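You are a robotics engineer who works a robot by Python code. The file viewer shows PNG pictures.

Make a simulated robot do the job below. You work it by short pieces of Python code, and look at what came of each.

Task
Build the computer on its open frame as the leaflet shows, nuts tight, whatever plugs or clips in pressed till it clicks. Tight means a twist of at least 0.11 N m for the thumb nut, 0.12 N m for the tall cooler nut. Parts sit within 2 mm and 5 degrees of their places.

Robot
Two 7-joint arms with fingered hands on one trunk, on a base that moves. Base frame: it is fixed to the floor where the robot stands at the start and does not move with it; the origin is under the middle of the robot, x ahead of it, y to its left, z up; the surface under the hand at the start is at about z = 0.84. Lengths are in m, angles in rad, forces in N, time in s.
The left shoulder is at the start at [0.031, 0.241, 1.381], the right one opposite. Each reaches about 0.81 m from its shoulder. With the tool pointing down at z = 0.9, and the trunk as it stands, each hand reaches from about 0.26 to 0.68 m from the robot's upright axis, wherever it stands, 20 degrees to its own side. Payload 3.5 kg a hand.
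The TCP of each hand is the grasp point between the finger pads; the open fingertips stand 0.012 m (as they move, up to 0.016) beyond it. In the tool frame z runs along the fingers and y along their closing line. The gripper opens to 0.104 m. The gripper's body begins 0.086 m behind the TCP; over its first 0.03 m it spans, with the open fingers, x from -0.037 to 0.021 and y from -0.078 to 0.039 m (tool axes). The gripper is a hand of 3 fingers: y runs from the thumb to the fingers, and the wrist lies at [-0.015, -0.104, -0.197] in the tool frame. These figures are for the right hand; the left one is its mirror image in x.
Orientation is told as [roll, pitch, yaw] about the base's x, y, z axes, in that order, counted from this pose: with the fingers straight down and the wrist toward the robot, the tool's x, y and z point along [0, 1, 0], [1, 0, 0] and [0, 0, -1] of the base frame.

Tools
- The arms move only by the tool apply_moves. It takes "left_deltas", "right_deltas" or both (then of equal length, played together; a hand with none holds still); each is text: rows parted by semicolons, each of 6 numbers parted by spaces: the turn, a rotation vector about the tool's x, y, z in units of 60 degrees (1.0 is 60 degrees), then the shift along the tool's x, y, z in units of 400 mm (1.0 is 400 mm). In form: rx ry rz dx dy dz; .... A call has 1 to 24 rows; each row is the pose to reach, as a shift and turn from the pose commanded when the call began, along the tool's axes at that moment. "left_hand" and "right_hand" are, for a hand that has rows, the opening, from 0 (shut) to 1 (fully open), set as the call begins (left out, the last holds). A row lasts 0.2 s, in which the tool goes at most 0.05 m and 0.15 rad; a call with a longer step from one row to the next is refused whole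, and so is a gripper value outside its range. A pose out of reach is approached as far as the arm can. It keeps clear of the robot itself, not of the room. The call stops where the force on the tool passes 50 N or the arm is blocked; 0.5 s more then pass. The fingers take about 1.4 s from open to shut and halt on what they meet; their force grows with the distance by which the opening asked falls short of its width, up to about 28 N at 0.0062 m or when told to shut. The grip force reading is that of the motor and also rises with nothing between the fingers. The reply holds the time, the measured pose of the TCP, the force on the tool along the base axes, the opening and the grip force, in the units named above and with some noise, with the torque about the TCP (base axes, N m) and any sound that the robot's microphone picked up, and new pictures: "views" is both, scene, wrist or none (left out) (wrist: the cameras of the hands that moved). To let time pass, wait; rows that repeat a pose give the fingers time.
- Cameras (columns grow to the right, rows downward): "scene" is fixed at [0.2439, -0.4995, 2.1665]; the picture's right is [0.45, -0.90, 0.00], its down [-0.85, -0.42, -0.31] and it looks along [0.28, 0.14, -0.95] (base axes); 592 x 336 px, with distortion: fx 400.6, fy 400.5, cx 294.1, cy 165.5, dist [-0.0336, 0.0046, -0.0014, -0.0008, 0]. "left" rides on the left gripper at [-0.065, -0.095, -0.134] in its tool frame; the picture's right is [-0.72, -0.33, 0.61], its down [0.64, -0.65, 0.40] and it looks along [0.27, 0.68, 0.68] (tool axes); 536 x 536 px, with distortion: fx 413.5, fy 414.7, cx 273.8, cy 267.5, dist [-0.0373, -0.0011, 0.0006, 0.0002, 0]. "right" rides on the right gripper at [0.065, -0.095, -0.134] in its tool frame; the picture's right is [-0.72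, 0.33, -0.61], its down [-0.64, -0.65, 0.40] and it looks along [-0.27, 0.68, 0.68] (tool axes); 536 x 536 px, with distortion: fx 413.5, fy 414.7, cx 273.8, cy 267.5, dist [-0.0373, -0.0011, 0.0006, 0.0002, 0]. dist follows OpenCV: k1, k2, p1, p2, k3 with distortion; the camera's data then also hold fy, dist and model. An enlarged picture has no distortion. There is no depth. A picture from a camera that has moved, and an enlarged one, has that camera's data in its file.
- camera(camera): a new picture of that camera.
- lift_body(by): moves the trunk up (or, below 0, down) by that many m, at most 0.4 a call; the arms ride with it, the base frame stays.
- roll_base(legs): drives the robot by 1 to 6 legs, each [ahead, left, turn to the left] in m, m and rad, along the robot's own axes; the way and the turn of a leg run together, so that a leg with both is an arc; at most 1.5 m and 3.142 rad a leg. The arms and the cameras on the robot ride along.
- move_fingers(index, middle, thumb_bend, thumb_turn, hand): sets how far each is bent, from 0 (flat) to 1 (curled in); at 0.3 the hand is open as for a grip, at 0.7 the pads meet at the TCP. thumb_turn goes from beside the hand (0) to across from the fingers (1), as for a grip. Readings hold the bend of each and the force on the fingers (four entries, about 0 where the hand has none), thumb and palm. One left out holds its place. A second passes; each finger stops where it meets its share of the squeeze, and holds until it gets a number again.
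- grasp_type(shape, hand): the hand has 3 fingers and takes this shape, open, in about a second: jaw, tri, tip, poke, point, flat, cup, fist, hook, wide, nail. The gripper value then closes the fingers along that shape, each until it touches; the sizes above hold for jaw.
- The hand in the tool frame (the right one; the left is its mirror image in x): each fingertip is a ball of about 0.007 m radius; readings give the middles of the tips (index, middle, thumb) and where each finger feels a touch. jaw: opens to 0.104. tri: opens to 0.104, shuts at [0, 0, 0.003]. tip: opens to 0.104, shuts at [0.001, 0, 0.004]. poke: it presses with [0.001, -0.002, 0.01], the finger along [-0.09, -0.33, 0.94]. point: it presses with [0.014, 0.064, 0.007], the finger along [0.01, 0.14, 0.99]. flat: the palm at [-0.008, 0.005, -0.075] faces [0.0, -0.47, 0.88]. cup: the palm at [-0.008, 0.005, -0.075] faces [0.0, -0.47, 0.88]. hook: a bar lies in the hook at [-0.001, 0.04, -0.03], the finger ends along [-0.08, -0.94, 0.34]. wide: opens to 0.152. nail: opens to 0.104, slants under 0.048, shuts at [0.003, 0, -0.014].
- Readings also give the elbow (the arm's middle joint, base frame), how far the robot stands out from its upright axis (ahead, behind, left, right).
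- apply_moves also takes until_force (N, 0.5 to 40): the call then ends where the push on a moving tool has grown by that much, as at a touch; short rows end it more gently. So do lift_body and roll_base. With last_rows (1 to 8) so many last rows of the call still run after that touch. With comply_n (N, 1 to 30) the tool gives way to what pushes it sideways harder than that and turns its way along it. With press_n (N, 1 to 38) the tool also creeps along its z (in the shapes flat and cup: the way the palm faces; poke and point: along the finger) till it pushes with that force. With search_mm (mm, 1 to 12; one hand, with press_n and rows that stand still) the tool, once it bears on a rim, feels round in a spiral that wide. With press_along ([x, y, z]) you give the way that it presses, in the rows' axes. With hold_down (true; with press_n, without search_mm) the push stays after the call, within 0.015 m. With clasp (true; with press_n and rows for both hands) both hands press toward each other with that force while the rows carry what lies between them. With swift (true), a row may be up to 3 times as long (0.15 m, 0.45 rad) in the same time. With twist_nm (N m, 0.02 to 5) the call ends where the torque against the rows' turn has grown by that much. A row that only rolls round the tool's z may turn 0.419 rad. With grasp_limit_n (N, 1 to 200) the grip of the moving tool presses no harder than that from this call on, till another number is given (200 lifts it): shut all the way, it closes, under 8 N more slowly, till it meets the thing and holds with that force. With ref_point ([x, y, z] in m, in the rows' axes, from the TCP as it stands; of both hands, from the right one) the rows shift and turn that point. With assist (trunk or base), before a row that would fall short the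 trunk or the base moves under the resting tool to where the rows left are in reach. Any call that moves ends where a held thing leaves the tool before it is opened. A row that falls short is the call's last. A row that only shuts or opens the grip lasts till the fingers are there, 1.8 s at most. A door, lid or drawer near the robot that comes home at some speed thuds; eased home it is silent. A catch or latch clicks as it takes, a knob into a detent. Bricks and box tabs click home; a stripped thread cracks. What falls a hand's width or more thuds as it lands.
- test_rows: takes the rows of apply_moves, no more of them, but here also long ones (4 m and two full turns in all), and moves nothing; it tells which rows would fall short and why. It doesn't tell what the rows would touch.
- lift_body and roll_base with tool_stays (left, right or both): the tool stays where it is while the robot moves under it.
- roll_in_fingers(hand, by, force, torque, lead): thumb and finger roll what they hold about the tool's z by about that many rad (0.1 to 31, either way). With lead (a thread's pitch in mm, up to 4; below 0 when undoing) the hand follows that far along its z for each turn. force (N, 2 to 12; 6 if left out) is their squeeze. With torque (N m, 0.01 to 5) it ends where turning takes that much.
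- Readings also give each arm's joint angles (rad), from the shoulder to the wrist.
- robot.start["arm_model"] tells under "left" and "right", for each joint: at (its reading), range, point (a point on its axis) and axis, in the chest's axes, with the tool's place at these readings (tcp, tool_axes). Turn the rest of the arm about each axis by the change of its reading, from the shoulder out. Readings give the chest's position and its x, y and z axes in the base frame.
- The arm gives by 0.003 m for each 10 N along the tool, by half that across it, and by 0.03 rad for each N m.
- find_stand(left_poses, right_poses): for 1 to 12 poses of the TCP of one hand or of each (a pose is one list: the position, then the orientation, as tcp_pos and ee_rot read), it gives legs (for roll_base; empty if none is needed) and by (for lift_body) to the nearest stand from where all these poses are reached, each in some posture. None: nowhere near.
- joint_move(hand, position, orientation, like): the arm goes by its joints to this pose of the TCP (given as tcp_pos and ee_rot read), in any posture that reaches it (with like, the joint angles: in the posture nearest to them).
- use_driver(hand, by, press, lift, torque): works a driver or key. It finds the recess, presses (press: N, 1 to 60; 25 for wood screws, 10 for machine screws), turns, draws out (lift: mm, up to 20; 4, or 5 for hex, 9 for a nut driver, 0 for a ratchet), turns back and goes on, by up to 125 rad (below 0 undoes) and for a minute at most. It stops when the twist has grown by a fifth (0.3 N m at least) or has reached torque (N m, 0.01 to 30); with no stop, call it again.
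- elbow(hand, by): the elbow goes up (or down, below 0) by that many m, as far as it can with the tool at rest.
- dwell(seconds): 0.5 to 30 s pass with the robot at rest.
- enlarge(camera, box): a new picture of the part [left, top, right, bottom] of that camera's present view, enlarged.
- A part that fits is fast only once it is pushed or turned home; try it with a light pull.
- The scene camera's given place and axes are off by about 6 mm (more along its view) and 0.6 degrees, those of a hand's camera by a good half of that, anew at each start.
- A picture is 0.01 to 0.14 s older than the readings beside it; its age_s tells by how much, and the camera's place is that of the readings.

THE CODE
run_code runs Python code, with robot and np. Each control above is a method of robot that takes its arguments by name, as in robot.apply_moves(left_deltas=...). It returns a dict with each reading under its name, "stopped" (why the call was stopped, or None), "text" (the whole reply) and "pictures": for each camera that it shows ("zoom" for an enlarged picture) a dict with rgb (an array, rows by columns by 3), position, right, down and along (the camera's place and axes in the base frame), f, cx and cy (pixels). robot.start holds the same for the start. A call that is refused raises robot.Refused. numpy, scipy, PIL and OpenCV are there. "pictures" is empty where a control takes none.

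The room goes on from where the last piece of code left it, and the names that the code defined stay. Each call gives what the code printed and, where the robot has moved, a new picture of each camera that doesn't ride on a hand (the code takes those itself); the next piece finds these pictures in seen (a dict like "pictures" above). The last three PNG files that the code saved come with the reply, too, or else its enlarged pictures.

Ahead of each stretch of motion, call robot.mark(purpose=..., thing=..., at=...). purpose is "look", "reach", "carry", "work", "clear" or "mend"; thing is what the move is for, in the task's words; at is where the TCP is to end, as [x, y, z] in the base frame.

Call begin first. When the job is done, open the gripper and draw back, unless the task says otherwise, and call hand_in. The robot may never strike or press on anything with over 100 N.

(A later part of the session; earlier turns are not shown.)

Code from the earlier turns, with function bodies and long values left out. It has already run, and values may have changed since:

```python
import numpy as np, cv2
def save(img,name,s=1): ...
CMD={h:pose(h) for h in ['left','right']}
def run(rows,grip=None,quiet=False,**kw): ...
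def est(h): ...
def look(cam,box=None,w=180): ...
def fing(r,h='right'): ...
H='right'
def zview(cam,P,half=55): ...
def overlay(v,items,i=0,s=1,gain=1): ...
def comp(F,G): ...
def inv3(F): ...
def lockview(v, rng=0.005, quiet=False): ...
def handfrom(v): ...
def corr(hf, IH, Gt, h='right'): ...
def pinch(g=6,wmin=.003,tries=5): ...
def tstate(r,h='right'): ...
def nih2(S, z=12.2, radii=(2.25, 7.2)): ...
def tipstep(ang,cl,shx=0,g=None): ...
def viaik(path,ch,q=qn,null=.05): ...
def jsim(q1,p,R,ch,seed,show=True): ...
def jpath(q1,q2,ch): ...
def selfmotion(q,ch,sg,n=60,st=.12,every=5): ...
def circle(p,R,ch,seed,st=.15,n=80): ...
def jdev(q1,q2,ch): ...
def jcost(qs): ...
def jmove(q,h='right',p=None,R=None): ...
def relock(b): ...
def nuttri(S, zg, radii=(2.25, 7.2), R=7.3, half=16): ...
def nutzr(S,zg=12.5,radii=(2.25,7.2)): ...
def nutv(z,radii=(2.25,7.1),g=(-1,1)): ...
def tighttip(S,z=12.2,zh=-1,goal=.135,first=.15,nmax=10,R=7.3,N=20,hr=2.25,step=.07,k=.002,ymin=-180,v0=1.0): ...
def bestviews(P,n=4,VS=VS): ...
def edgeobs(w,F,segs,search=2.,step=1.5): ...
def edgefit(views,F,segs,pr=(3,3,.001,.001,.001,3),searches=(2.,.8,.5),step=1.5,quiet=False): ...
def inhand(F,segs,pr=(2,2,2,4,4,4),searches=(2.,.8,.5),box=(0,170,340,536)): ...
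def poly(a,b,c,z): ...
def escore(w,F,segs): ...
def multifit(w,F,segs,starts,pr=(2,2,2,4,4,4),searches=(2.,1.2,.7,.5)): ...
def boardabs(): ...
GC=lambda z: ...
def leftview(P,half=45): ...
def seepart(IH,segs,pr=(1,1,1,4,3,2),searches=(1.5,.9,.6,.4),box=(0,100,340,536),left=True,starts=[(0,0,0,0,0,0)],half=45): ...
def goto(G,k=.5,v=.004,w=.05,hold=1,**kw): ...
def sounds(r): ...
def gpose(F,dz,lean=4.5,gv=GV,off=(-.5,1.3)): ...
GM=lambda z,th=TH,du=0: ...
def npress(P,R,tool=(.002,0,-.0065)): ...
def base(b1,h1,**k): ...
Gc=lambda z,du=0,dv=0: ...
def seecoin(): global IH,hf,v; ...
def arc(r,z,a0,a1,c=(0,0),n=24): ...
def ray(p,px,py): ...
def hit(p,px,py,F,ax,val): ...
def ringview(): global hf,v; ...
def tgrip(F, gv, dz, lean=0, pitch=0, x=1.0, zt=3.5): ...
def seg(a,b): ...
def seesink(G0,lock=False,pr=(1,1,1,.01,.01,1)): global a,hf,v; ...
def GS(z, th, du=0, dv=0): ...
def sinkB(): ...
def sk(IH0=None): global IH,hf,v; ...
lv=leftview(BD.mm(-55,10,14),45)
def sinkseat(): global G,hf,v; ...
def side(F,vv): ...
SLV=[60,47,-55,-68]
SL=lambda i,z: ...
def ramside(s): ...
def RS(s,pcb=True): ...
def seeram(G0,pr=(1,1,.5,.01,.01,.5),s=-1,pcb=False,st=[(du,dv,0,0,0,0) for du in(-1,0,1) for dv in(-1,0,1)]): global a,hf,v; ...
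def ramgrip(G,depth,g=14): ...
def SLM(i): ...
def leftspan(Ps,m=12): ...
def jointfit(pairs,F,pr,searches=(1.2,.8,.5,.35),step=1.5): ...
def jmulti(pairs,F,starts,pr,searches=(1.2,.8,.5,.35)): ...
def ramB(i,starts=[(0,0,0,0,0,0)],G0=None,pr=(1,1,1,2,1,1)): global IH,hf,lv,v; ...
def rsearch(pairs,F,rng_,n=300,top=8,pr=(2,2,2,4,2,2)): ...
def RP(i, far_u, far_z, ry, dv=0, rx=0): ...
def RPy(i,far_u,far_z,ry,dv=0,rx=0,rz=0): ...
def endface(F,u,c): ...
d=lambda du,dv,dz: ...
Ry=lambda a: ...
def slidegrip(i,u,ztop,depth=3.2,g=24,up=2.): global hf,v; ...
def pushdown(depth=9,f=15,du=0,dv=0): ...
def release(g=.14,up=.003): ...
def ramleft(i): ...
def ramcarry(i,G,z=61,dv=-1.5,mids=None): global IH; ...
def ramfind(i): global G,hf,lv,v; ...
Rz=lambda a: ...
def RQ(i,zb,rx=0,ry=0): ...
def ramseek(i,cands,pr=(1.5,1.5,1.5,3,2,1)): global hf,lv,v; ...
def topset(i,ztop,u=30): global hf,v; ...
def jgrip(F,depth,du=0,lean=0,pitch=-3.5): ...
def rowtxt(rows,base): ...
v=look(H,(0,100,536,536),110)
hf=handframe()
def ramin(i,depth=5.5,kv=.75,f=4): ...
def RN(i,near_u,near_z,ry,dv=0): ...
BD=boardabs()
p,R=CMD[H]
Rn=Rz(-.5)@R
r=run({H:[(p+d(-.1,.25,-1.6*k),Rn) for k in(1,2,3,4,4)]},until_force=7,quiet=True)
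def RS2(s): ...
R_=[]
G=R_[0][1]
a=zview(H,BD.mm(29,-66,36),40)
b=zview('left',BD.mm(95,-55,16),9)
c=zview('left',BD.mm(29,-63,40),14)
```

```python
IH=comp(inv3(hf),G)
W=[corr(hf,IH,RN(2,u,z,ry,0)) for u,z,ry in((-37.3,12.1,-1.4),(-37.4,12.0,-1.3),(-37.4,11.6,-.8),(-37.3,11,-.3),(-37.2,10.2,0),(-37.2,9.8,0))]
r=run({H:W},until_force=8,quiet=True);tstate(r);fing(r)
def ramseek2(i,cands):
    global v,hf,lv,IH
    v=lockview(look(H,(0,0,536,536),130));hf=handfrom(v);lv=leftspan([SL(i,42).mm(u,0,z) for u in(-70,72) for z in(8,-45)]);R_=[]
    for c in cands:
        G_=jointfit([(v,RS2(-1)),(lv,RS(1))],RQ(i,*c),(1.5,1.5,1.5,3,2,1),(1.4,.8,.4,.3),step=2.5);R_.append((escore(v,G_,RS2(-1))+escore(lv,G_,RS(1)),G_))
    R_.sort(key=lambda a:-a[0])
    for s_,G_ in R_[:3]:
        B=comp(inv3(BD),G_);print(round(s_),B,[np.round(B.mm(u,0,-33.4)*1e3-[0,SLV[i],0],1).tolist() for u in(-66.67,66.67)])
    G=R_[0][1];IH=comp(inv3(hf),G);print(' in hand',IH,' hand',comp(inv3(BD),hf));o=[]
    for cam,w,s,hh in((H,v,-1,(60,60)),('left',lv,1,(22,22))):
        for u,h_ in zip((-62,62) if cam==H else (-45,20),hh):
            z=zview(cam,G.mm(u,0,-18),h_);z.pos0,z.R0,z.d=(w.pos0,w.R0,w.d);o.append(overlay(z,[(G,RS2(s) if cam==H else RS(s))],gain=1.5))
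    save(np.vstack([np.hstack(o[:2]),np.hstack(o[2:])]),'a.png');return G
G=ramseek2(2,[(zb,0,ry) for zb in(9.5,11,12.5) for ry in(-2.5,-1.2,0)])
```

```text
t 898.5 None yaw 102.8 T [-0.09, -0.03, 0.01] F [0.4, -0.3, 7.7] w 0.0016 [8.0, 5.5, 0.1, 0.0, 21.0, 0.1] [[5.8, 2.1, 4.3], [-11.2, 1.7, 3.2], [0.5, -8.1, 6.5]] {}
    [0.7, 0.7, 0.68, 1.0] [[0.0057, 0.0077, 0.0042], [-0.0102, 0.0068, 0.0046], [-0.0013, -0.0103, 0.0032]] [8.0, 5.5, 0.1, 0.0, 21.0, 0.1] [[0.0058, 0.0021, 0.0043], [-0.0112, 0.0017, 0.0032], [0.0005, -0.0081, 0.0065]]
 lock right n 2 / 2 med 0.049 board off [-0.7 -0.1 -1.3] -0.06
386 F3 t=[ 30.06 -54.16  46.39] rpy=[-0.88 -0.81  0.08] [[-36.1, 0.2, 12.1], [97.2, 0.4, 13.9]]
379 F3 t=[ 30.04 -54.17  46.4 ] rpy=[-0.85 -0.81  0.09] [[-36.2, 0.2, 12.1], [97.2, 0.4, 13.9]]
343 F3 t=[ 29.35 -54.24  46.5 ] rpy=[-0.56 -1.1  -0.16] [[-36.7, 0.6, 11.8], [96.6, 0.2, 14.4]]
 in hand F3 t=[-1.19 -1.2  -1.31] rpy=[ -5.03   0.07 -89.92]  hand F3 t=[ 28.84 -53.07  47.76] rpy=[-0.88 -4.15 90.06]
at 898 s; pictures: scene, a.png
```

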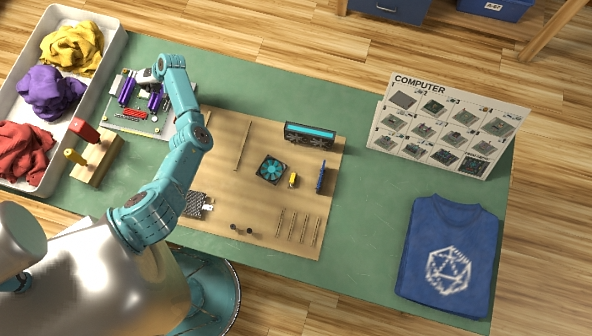

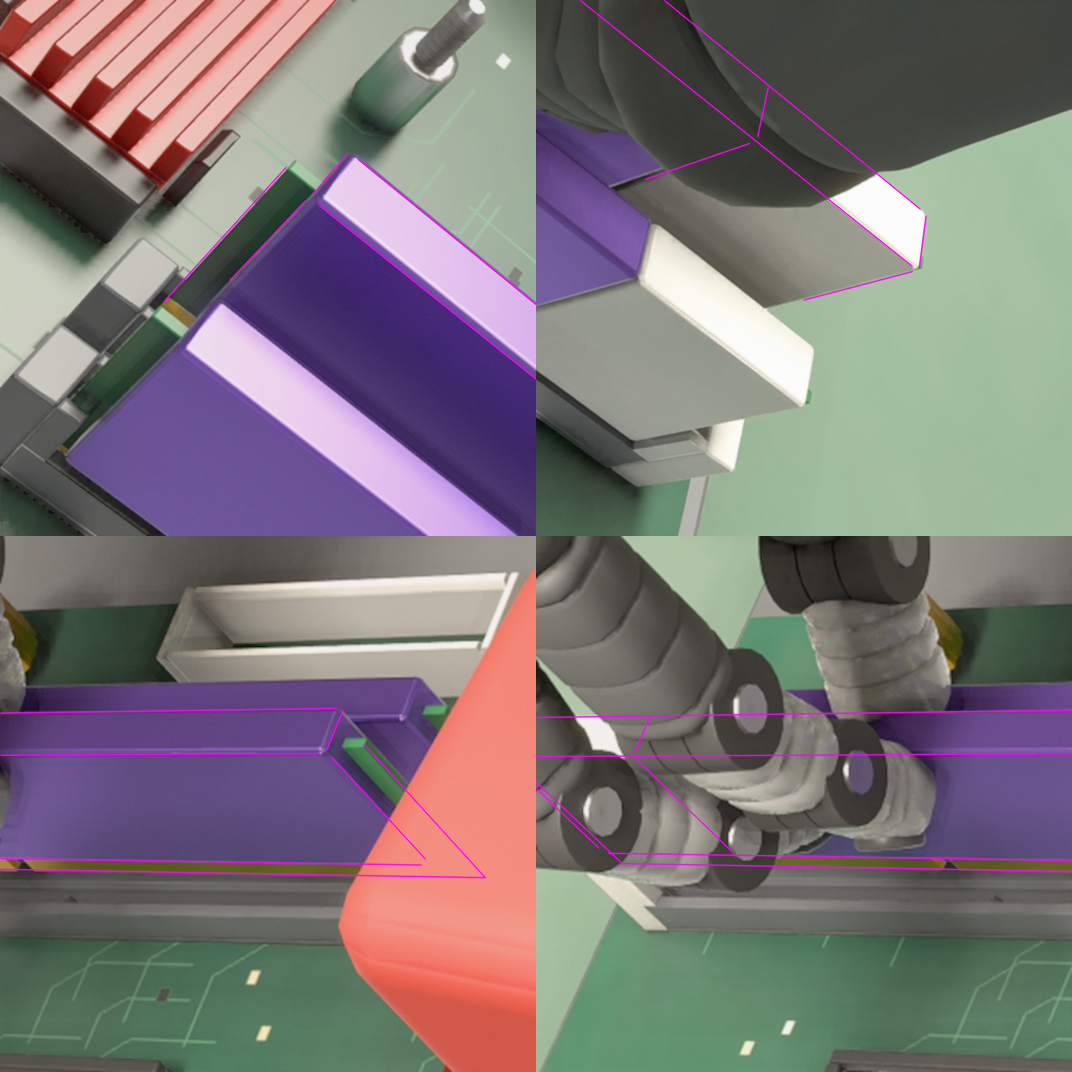

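```python
p,R=CMD[H];lag=est(H)[0]-p;print(lag)
r=run({H:[(p+d(.3,-.3,3.2),R)]*2},quiet=True);tstate(r)
r=run({H:[CMD[H]]},grip={H:.085},grasp_limit_n=200,quiet=True);tstate(r);fing(r)
p,R=CMD[H];r=run({H:[(p+d(0,0,4.2),R)]*2},quiet=True);tstate(r)
G=ramseek2(2,[(zb,rx,-.8) for zb in(10,13) for rx in(-3,0,3)])
```

```text
[-0.0001 -0.0004  0.003 ]
  t 898.9 None yaw 102.8 T [-0.06, -0.01, 0.02] F [1.5, 1.4, 1.8] w 0.0016 [8.3, 5.7, 0.0, 0.0, 16.4, 0.0] [[6.0, 2.3, 3.9], [-11.1, 1.8, 4.3], [0.0, -6.1, 4.5]] {}
  t 900.2 None yaw 102.8 T [-0.04, 0.01, 0.04] F [0.2, 0.8, 3.1] w 0.0115 [0.0, 0.1, 0.1, 0.0, 2.5, 0.0] [None, None, [2.5, -14.0, 10.4]] {}
    [0.67, 0.67, 0.65, 1.0] [[0.0058, 0.0106, 0.0034], [-0.0106, 0.011, 0.0036], [-0.0006, -0.0126, 0.0018]] [0.0, 0.1, 0.1, 0.0, 2.5, 0.0] [None, None, [0.0025, -0.014, 0.0104]]
  t 901.0 None yaw 102.8 T [-0.01, -0.01, -0.02] F [0.2, 0.0, -0.4] w 0.0106 [0.1, 0.0, 0.0, 0.1, 0.0, 0.0] [] {}
 lock right n 2 / 2 med 0.080 board off [-0.1  1.5 -0.7] -0.1
396 F3 t=[ 29.24 -53.03  46.27] rpy=[-3.76 -1.21  0.06] [[-36.7, -0.3, 11.5], [96.6, -0.1, 14.4]]
359 F3 t=[ 29.24 -53.46  46.87] rpy=[-2.31 -1.3  -0.03] [[-36.7, 0.2, 12.0], [96.6, 0.2, 15.0]]
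292 F3 t=[ 29.33 -55.8   42.32] rpy=[-0.42 -1.22  0.04] [[-36.6, -1.1, 7.5], [96.7, -1.0, 10.4]]
 in hand F3 t=[ 0.81 -1.83 -4.46] rpy=[ -7.93  -0.3  -89.89]  hand F3 t=[ 27.34 -54.16  50.63] rpy=[-0.9  -4.17 90.04]
at 901 s; pictures: scene, a.png
```

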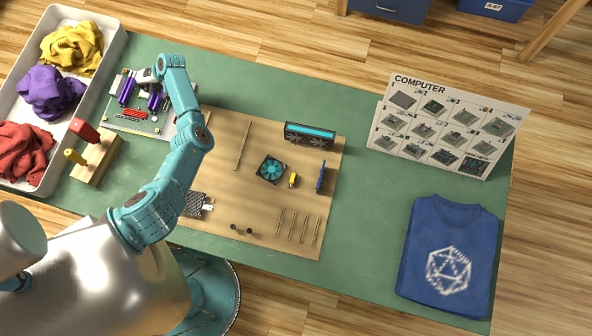

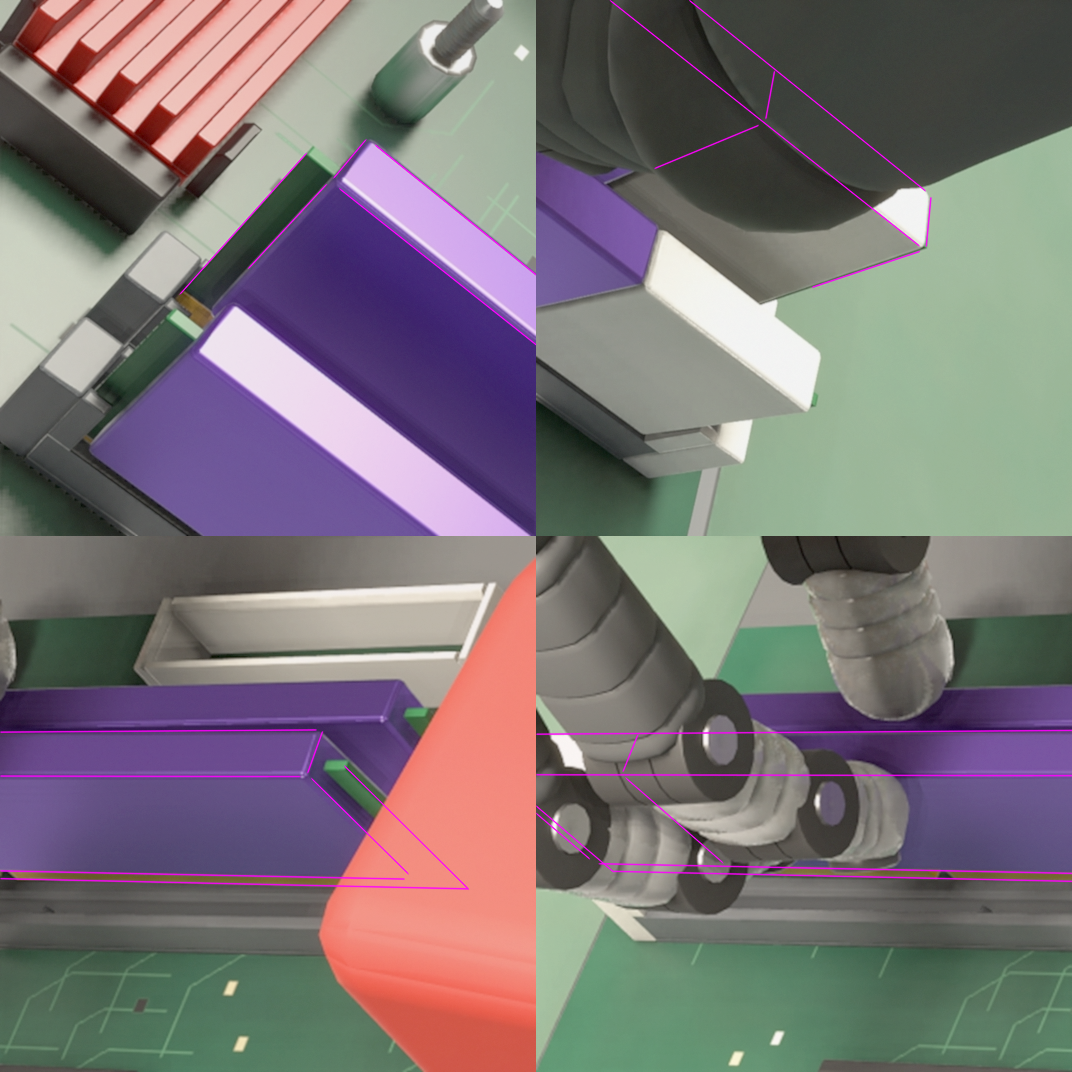

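```python
import inspect
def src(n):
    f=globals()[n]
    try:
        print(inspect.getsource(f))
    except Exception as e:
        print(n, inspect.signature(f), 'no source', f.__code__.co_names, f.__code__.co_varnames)
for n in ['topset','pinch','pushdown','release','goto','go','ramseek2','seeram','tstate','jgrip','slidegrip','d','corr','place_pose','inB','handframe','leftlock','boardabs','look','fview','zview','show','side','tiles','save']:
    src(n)
```

```text
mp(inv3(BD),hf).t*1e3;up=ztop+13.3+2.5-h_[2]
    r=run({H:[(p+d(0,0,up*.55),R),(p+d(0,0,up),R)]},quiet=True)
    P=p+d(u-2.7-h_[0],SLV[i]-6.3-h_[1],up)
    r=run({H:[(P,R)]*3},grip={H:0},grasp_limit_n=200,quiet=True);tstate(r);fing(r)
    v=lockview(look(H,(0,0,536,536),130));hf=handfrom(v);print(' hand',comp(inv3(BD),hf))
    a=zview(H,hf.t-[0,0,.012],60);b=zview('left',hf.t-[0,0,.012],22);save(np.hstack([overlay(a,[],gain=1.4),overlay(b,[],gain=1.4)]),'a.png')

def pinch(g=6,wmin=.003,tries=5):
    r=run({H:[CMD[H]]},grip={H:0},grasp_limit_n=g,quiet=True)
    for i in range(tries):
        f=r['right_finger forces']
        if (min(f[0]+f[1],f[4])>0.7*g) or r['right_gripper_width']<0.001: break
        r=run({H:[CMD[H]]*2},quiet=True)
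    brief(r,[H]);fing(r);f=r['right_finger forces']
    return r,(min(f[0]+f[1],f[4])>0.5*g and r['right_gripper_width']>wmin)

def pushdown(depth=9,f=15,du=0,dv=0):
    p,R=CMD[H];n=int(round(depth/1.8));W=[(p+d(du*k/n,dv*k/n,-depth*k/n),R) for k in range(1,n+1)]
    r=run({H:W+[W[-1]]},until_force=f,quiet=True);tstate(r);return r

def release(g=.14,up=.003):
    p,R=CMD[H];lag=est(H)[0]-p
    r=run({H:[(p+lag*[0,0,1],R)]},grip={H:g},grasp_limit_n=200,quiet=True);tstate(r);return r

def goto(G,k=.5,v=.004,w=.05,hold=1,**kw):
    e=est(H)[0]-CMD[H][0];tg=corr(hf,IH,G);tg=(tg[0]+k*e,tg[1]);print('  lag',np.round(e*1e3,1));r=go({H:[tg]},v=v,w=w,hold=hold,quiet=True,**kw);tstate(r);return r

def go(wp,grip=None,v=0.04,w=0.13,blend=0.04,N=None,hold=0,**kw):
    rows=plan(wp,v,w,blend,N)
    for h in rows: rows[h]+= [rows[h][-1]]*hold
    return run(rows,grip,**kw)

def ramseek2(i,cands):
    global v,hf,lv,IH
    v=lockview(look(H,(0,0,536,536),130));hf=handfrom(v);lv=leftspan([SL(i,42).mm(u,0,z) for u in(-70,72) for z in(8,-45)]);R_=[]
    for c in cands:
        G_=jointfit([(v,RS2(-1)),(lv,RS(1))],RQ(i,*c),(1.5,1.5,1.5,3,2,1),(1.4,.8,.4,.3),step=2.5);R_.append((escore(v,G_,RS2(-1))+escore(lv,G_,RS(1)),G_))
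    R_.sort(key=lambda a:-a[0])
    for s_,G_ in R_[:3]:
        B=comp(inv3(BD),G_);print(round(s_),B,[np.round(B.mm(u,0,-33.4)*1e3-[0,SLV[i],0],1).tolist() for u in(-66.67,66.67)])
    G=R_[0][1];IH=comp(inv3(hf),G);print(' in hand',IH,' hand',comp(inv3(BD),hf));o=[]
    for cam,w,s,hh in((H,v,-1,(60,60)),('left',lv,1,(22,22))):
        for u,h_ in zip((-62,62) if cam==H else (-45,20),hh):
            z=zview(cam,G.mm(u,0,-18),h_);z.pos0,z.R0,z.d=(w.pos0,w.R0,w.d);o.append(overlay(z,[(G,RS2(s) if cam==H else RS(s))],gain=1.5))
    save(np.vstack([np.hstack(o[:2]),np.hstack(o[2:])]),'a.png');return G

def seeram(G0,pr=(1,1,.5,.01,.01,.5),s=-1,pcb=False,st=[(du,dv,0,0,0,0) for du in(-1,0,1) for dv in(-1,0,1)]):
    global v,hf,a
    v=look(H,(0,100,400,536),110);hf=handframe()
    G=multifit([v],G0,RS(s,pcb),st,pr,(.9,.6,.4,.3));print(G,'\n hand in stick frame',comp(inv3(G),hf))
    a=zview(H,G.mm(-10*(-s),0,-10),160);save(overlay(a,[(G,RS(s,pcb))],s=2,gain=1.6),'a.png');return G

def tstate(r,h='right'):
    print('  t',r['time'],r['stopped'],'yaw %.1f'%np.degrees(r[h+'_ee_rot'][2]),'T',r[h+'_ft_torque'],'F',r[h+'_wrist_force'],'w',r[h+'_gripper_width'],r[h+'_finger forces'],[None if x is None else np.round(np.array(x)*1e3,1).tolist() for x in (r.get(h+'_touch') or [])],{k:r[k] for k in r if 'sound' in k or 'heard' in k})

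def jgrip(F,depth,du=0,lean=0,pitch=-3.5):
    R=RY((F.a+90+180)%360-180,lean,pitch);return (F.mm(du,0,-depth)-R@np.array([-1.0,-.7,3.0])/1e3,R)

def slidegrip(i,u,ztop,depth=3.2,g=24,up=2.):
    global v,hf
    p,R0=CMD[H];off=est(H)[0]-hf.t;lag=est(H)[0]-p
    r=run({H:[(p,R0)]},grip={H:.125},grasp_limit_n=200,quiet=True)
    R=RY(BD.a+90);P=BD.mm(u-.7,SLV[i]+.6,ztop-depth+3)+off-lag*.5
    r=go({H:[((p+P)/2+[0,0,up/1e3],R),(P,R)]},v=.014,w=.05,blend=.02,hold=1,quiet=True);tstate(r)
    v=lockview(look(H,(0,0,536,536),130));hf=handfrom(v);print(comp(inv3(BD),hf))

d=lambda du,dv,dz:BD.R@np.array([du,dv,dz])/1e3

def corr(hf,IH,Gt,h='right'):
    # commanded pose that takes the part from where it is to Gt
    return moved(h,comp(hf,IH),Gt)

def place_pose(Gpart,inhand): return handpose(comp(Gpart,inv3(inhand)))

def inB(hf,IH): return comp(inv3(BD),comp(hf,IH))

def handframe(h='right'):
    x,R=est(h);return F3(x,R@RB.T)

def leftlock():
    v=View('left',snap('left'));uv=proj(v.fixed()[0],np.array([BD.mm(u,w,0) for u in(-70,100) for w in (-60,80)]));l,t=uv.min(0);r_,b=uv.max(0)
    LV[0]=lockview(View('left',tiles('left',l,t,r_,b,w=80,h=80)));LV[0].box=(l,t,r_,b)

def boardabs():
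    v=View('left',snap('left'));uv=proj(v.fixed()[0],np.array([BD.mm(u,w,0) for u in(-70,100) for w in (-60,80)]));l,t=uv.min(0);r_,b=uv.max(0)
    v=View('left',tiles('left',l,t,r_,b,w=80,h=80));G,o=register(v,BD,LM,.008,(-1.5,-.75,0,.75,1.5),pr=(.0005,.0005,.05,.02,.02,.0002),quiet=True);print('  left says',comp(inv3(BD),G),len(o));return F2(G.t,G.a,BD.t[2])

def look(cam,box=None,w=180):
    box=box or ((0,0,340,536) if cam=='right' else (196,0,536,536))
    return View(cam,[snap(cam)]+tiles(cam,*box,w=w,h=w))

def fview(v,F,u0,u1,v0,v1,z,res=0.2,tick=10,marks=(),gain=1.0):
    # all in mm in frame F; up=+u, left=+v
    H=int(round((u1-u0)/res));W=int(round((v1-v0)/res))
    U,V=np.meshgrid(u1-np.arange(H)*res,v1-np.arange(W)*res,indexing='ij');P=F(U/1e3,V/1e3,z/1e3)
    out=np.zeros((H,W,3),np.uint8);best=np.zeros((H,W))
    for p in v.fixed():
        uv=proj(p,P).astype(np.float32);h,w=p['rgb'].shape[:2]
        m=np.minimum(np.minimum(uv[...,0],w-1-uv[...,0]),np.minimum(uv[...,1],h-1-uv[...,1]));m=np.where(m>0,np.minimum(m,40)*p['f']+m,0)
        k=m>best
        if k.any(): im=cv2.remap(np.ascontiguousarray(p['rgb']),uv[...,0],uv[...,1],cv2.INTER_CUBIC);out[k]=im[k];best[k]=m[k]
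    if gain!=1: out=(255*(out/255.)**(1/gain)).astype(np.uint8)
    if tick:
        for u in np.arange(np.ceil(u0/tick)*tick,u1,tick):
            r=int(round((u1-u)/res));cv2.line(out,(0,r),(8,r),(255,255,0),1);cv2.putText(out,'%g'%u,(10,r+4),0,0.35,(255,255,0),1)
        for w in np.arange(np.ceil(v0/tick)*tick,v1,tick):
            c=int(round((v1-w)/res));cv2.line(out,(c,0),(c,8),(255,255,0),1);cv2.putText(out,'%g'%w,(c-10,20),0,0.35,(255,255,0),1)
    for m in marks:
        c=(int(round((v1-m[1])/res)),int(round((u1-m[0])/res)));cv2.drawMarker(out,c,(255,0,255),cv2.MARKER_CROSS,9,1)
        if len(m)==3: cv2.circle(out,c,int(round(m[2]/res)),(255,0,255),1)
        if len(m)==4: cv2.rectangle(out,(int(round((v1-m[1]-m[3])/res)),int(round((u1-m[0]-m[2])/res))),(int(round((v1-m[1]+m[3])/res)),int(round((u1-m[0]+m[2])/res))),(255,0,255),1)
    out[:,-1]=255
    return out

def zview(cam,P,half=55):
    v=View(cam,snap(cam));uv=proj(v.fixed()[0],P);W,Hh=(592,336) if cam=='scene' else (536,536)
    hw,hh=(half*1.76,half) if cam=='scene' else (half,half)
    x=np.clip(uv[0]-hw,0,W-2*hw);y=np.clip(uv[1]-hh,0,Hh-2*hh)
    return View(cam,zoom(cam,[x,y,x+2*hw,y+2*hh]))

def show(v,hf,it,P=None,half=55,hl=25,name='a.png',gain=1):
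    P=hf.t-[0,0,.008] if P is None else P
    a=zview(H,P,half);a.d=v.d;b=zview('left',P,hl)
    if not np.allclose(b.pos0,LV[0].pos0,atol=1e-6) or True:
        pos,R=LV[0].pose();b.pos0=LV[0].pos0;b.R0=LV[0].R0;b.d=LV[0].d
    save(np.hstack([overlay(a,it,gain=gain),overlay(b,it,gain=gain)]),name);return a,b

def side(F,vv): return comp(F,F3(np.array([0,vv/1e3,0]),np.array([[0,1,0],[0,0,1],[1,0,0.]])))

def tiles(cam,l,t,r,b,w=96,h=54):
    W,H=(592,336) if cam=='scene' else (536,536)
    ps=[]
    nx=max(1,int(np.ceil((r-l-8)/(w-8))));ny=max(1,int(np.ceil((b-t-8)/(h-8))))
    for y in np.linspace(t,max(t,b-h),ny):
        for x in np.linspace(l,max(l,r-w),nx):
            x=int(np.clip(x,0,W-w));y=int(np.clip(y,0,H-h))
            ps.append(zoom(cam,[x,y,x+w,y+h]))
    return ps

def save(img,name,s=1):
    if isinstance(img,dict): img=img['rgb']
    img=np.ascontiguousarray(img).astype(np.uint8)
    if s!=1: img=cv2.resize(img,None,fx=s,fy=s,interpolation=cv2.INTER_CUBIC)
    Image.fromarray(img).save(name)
at 901 s; pictures: none, as the robot has not moved
```

```python
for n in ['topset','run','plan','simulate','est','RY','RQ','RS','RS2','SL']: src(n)
G=ramseek2(2,[(12.5,-3.8,-1.2),(12,0,0),(11,-3,0)])
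```

```text
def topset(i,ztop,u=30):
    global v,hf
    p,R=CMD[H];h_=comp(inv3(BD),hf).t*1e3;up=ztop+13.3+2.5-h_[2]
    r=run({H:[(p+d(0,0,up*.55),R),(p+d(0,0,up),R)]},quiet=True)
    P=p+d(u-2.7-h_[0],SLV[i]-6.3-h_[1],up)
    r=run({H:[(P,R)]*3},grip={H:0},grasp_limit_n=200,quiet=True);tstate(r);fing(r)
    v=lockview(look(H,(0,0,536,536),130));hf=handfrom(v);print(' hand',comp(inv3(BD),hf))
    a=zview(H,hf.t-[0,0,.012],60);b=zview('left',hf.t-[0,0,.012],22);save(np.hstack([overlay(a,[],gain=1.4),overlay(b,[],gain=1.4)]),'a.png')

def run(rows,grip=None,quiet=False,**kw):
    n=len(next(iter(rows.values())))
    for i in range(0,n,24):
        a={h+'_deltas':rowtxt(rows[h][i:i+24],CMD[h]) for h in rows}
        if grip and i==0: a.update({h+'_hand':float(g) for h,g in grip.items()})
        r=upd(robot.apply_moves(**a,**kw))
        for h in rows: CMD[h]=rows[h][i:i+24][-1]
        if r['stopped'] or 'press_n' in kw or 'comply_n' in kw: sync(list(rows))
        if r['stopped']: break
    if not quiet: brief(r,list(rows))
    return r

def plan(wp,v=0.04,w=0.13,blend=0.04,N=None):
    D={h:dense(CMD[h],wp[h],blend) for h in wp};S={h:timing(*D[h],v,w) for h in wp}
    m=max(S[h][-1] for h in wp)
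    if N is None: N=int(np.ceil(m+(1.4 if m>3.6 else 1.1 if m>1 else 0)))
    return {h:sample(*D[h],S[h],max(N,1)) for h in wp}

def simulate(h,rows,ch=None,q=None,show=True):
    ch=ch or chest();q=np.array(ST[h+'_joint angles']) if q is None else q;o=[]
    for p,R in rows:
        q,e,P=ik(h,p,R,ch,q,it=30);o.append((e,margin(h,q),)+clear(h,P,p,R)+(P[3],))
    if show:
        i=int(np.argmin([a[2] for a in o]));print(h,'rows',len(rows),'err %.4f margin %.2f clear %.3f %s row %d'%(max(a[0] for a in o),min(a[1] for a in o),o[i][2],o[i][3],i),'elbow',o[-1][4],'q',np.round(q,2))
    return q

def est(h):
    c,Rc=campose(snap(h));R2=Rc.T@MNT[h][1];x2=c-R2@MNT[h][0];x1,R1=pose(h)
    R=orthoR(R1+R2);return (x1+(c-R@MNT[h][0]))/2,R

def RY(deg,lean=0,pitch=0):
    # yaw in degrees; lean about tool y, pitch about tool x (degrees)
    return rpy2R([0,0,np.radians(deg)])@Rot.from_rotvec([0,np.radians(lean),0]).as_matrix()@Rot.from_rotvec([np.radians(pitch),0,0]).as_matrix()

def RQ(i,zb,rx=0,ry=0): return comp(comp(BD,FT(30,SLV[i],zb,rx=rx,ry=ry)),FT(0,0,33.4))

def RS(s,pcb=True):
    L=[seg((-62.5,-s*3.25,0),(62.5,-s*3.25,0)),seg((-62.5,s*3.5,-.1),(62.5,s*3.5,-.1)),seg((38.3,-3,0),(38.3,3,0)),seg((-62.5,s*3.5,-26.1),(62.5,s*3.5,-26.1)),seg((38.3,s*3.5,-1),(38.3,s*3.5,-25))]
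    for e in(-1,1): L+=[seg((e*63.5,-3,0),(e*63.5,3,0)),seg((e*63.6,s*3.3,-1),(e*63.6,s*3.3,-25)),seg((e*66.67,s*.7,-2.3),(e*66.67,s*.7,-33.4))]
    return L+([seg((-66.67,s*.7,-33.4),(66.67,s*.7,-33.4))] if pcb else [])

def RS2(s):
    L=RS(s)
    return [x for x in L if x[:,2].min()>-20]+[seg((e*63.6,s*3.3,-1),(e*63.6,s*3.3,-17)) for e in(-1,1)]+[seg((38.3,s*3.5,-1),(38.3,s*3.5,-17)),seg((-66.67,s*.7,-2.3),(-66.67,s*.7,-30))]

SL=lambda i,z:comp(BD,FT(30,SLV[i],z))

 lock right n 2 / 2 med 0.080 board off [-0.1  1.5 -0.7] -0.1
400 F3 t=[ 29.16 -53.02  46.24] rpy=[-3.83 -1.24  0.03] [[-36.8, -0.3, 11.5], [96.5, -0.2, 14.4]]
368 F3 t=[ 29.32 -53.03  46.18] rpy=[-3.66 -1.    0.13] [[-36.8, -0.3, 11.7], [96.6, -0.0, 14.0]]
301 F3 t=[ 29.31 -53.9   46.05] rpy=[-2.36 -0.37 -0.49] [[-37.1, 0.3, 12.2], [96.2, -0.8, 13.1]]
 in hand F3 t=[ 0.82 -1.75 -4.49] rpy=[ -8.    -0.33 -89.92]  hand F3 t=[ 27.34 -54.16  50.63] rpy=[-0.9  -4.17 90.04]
at 901 s; pictures: a.png
```

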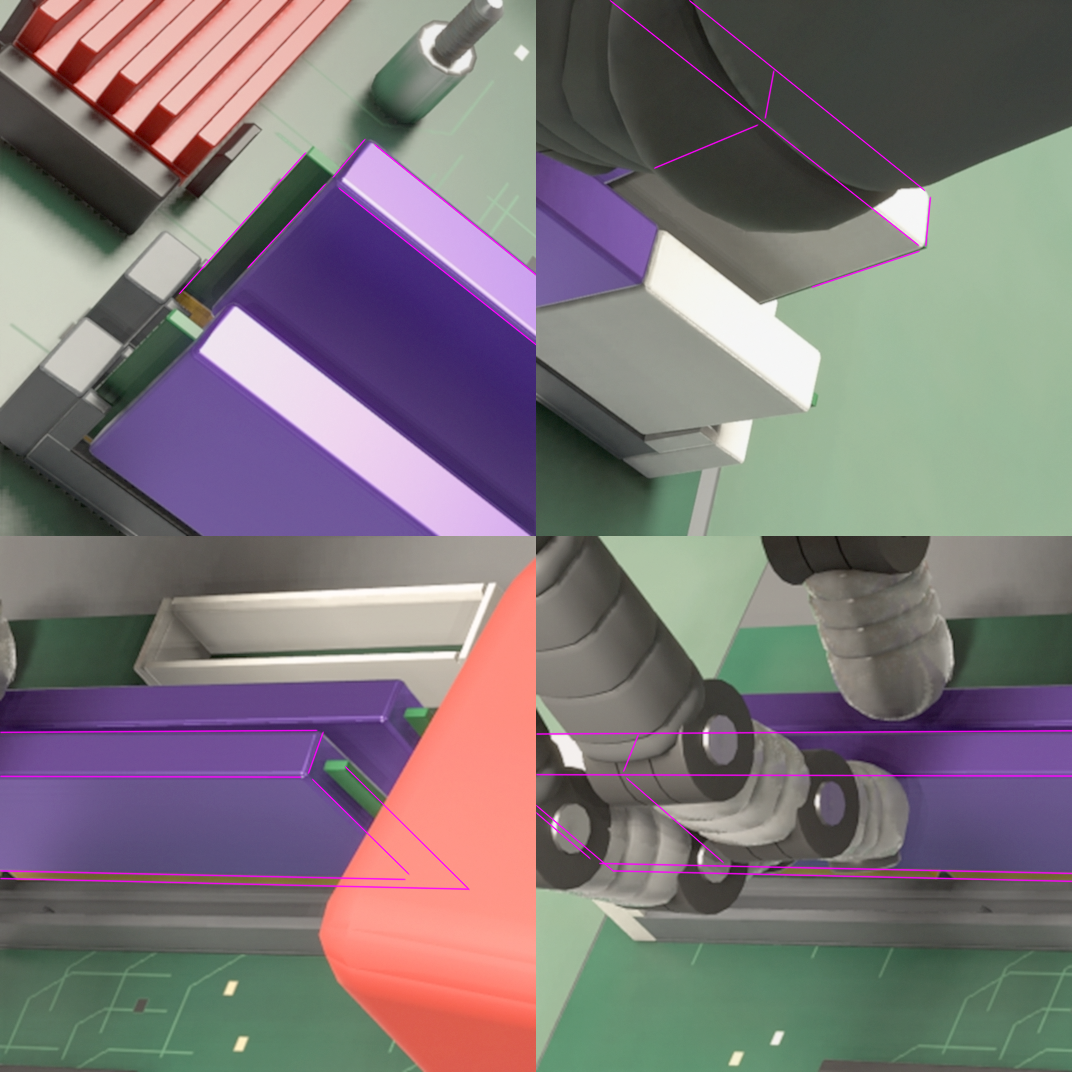

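```python
robot.mark(purpose='work',thing='fourth memory stick',at=[float(x) for x in BD.mm(27.5,-55,47)])
p,R=CMD[H]
r=run({H:[(p+d(0,-0.6,0.6),R)]},grip={H:0},grasp_limit_n=7,quiet=True);tstate(r)
r,ok=pinch(7);tstate(r)
G=ramseek2(2,[(12.5,-2,-1.2),(11,0,0),(10,-1,0)])
```

```text
t 902.0 None yaw 102.8 T [0.01, -0.02, -0.03] F [-0.9, -0.4, 0.9] w 0.0022 [3.8, 2.9, 0.0, 0.0, 6.5, 0.0] [[6.4, 4.1, 4.5], [-10.5, 4.3, 4.6], [0.4, -3.4, 4.1]] {}
t 902.3 stopped None {}
  right [0.6501 0.2396 0.9132] [ -0.8  -4.1 102.8] F [-0.5, 0.5, 0.4] T [0.06, 0.0, 0.02] w 0.0019 g 6.6 el [0.4911, -0.0754, 1.1238]
    [0.69, 0.69, 0.69, 1.0] [[0.0062, 0.0089, 0.0038], [-0.0133, 0.0088, 0.0034], [-0.0001, -0.0086, 0.002]] [3.9, 3.5, 0.1, 0.0, 7.0, 0.0] [[0.0056, 0.004, 0.0037], [-0.0105, 0.003, 0.0035], [0.0001, -0.003, 0.0045]]
  t 902.3 None yaw 102.8 T [0.06, 0.0, 0.02] F [-0.5, 0.5, 0.4] w 0.0019 [3.9, 3.5, 0.1, 0.0, 7.0, 0.0] [[5.6, 4.0, 3.7], [-10.5, 3.0, 3.5], [0.1, -3.0, 4.5]] {}
 lock right n 2 / 2 med 0.042 board off [ 0.5  1.9 -0.2] -0.06
350 F3 t=[ 30.12 -54.59  46.44] rpy=[-0.64 -0.59  0.14] [[-36.2, -0.1, 12.4], [97.1, 0.2, 13.7]]
283 F3 t=[ 30.07 -54.76  45.78] rpy=[-1.07  0.61 -0.33] [[-37.0, 0.0, 13.1], [96.4, -0.8, 11.7]]
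235 F3 t=[ 30.16 -54.78  44.95] rpy=[ 0.95  0.88 -0.31] [[-37.0, 1.1, 12.6], [96.3, 0.4, 10.5]]
 in hand F3 t=[-0.23 -1.54 -5.16] rpy=[ -4.84   0.29 -89.93]  hand F3 t=[ 28.5  -54.74  51.58] rpy=[-0.88 -4.2  90.11]
at 902 s; pictures: scene, a.png
```

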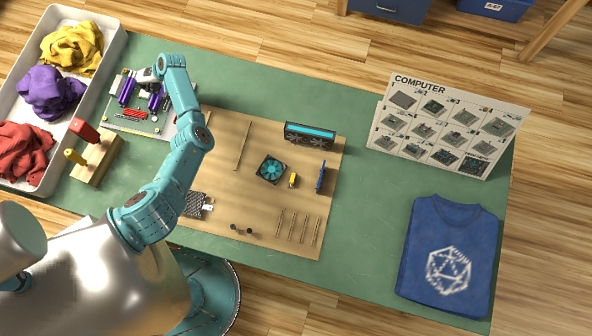

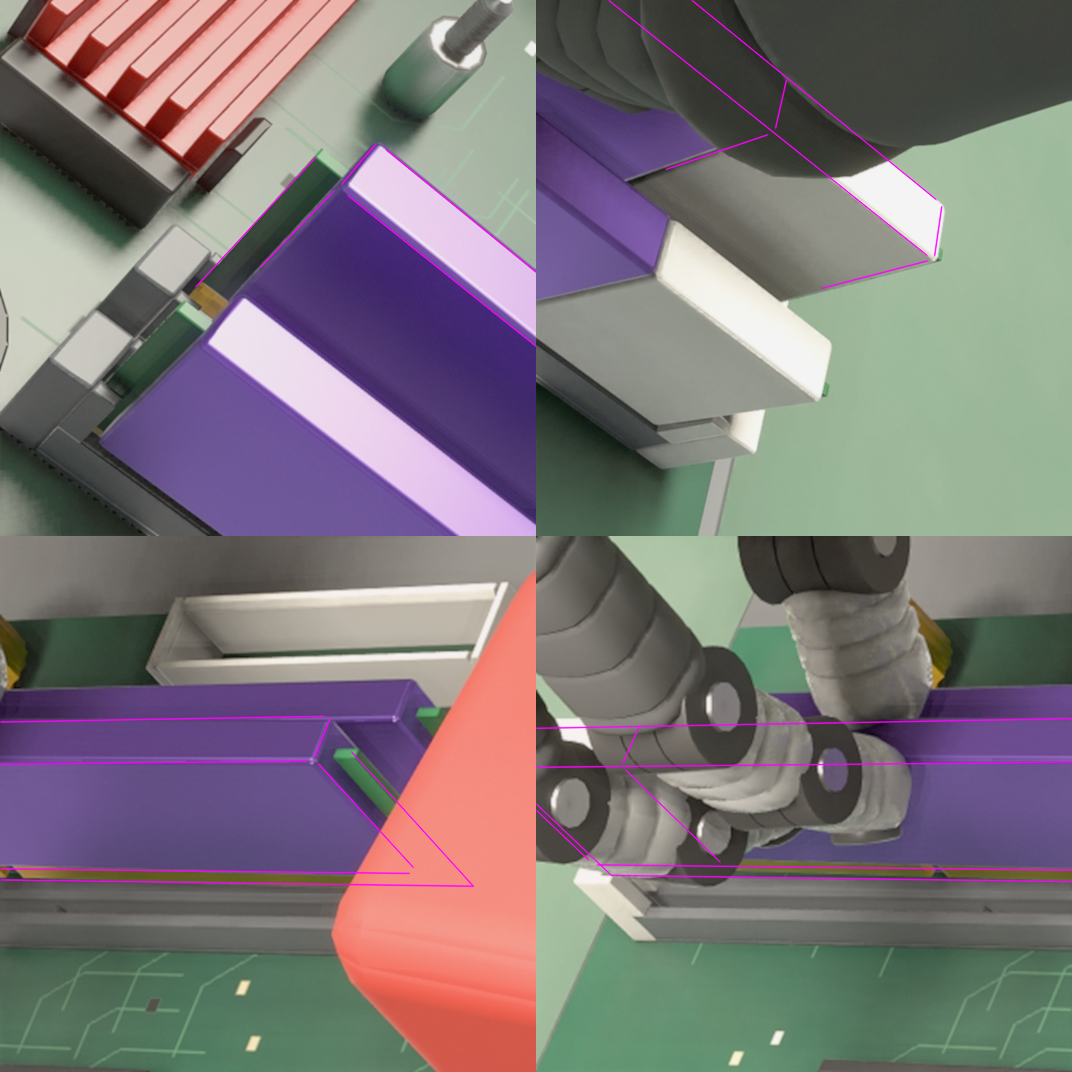

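```python
p,R=CMD[H]
W=[(p+d(-.6*min(1,k/2),0,-1.0*k),R) for k in range(1,6)]
r=run({H:W+[W[-1]]},until_force=6,quiet=True);tstate(r)
G=ramseek2(2,[(12.5,-1,-.6),(9,0,0),(7.5,-1,0)])
```

```text
t 903.9 None yaw 102.8 T [0.01, 0.0, 0.03] F [-2.6, -0.1, 3.6] w 0.0019 [4.2, 3.8, 0.1, 0.0, 7.6, 0.0] [[5.9, 4.1, 4.6], [-11.5, 3.4, 4.2], [0.2, -2.6, 4.1]] {}
 lock right n 2 / 2 med 0.049 board off [ 1.2 -0.3 -1.7] -0.07
253 F3 t=[ 28.43 -54.57  44.82] rpy=[-1.64 -1.75  0.19] [[-37.2, -0.7, 9.4], [96.1, -0.3, 13.5]]
248 F3 t=[ 29.3  -54.48  43.25] rpy=[-1.7   0.49  0.35] [[-37.6, -0.9, 10.4], [95.7, -0.1, 9.3]]
241 F3 t=[ 29.15 -54.49  42.13] rpy=[-0.32  0.6  -0.04] [[-37.9, 0.4, 9.4], [95.5, 0.3, 8.0]]
 in hand F3 t=[ 0.17 -0.94 -4.43] rpy=[ -5.74  -0.95 -89.7 ]  hand F3 t=[ 27.43 -55.06  49.22] rpy=[-0.79 -4.11 90.01]
at 904 s; pictures: scene, a.png
```

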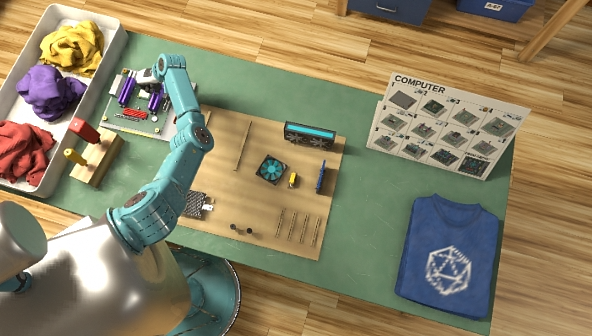

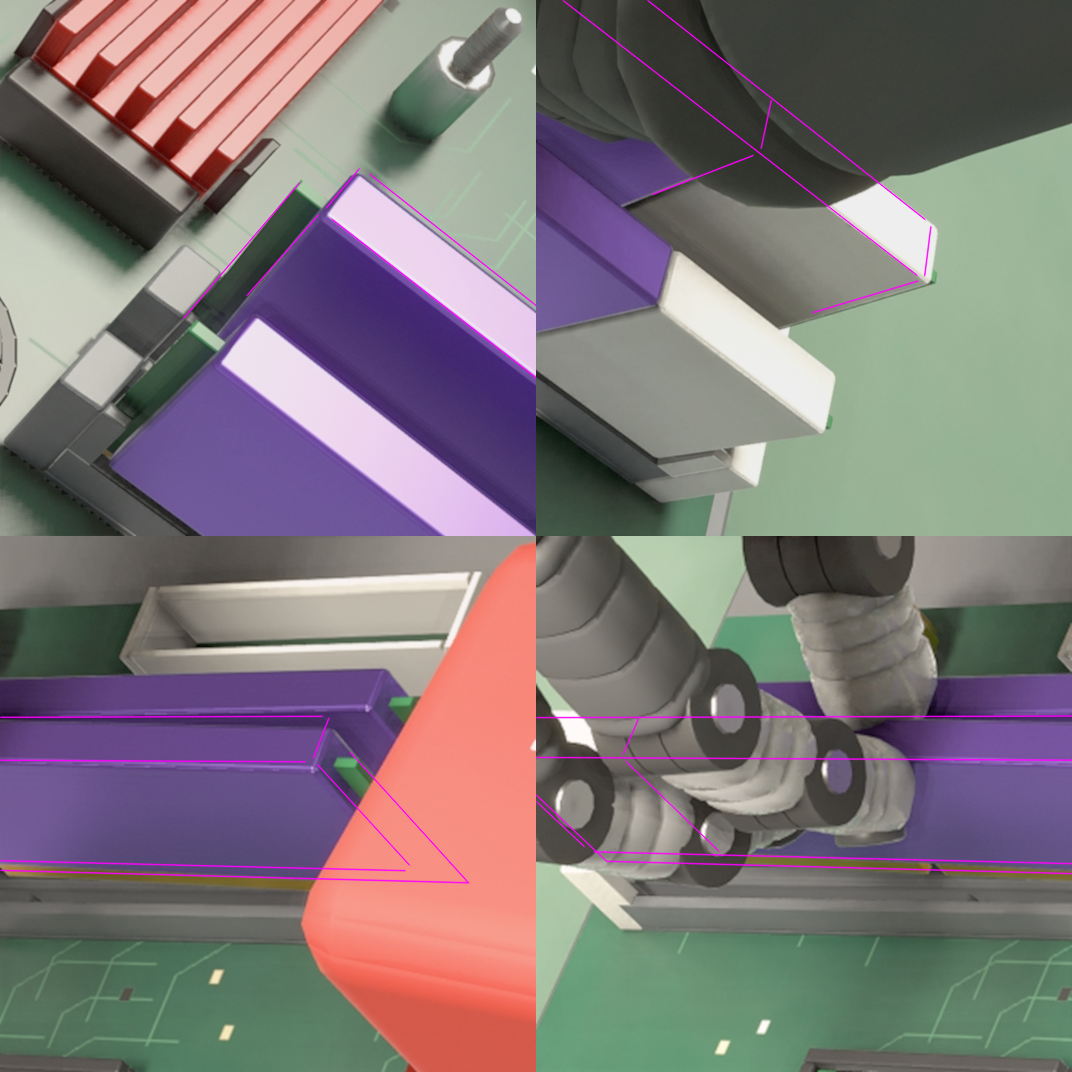

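```python
G=ramseek2(2,[(10,-1,-2),(10,0,-3),(9.5,0,-2.5),(11,0,-2.2),(9,-1,-1.5),(10.5,0,-2.7)])
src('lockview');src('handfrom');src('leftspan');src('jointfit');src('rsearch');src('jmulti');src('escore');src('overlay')
```

```text
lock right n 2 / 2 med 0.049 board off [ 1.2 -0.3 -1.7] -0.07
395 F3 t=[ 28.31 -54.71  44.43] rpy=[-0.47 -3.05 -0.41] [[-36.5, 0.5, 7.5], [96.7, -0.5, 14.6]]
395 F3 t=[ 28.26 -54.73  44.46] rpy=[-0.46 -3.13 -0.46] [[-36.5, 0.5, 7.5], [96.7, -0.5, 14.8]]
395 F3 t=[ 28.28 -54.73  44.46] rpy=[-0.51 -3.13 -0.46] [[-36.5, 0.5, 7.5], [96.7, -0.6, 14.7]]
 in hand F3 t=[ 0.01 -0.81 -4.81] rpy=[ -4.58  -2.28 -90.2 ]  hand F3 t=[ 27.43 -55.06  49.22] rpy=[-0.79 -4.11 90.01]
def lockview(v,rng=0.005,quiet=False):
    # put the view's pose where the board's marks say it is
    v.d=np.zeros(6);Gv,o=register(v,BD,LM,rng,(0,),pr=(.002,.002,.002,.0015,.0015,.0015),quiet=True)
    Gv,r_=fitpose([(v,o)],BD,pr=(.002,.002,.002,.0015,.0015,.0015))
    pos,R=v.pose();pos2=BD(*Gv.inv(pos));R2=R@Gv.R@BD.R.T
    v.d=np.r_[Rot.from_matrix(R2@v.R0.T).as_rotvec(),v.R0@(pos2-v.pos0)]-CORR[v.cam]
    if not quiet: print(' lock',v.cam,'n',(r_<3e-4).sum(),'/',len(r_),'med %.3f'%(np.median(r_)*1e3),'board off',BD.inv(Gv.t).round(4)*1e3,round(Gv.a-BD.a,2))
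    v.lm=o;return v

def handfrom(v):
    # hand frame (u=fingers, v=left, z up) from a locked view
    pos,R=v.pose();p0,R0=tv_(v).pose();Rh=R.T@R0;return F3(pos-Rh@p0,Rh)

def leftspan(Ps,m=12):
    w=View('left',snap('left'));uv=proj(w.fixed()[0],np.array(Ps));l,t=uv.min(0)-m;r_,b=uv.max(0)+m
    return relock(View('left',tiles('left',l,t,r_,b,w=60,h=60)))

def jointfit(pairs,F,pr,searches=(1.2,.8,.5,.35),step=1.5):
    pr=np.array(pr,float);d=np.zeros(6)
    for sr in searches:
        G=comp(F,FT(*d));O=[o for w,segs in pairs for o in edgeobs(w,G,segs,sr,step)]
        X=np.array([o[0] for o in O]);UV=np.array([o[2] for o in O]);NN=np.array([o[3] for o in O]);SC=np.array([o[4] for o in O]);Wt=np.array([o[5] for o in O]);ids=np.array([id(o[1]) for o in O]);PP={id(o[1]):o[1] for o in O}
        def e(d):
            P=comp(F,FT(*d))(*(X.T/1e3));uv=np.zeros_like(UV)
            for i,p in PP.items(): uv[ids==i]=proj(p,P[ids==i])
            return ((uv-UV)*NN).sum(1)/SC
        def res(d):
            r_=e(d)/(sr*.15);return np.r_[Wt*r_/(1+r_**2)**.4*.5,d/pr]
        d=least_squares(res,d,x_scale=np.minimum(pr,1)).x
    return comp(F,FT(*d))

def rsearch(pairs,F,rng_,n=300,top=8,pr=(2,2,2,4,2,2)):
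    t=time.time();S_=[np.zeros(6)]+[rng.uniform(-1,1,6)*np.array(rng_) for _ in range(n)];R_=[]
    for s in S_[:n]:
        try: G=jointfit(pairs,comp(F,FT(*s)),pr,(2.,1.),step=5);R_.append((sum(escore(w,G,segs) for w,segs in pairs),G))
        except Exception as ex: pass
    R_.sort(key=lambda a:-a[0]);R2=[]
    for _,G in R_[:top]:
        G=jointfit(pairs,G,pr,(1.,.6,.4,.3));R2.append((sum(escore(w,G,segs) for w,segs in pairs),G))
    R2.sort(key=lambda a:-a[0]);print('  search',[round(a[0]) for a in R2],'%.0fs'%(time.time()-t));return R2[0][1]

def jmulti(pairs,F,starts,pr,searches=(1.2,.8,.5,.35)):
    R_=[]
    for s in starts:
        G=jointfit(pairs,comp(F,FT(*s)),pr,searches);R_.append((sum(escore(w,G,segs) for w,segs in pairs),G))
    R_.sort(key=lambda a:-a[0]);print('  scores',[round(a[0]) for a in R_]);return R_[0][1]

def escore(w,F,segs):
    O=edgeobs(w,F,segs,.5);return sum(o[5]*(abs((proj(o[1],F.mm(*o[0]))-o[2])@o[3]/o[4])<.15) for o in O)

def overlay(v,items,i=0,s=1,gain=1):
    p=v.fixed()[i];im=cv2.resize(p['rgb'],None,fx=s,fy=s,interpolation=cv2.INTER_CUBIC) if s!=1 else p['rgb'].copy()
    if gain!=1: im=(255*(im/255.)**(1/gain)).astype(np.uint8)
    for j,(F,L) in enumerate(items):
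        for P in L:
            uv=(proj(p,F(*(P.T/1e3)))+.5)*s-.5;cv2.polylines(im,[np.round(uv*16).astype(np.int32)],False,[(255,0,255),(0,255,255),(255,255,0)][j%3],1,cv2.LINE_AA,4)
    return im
at 904 s; pictures: a.png
```

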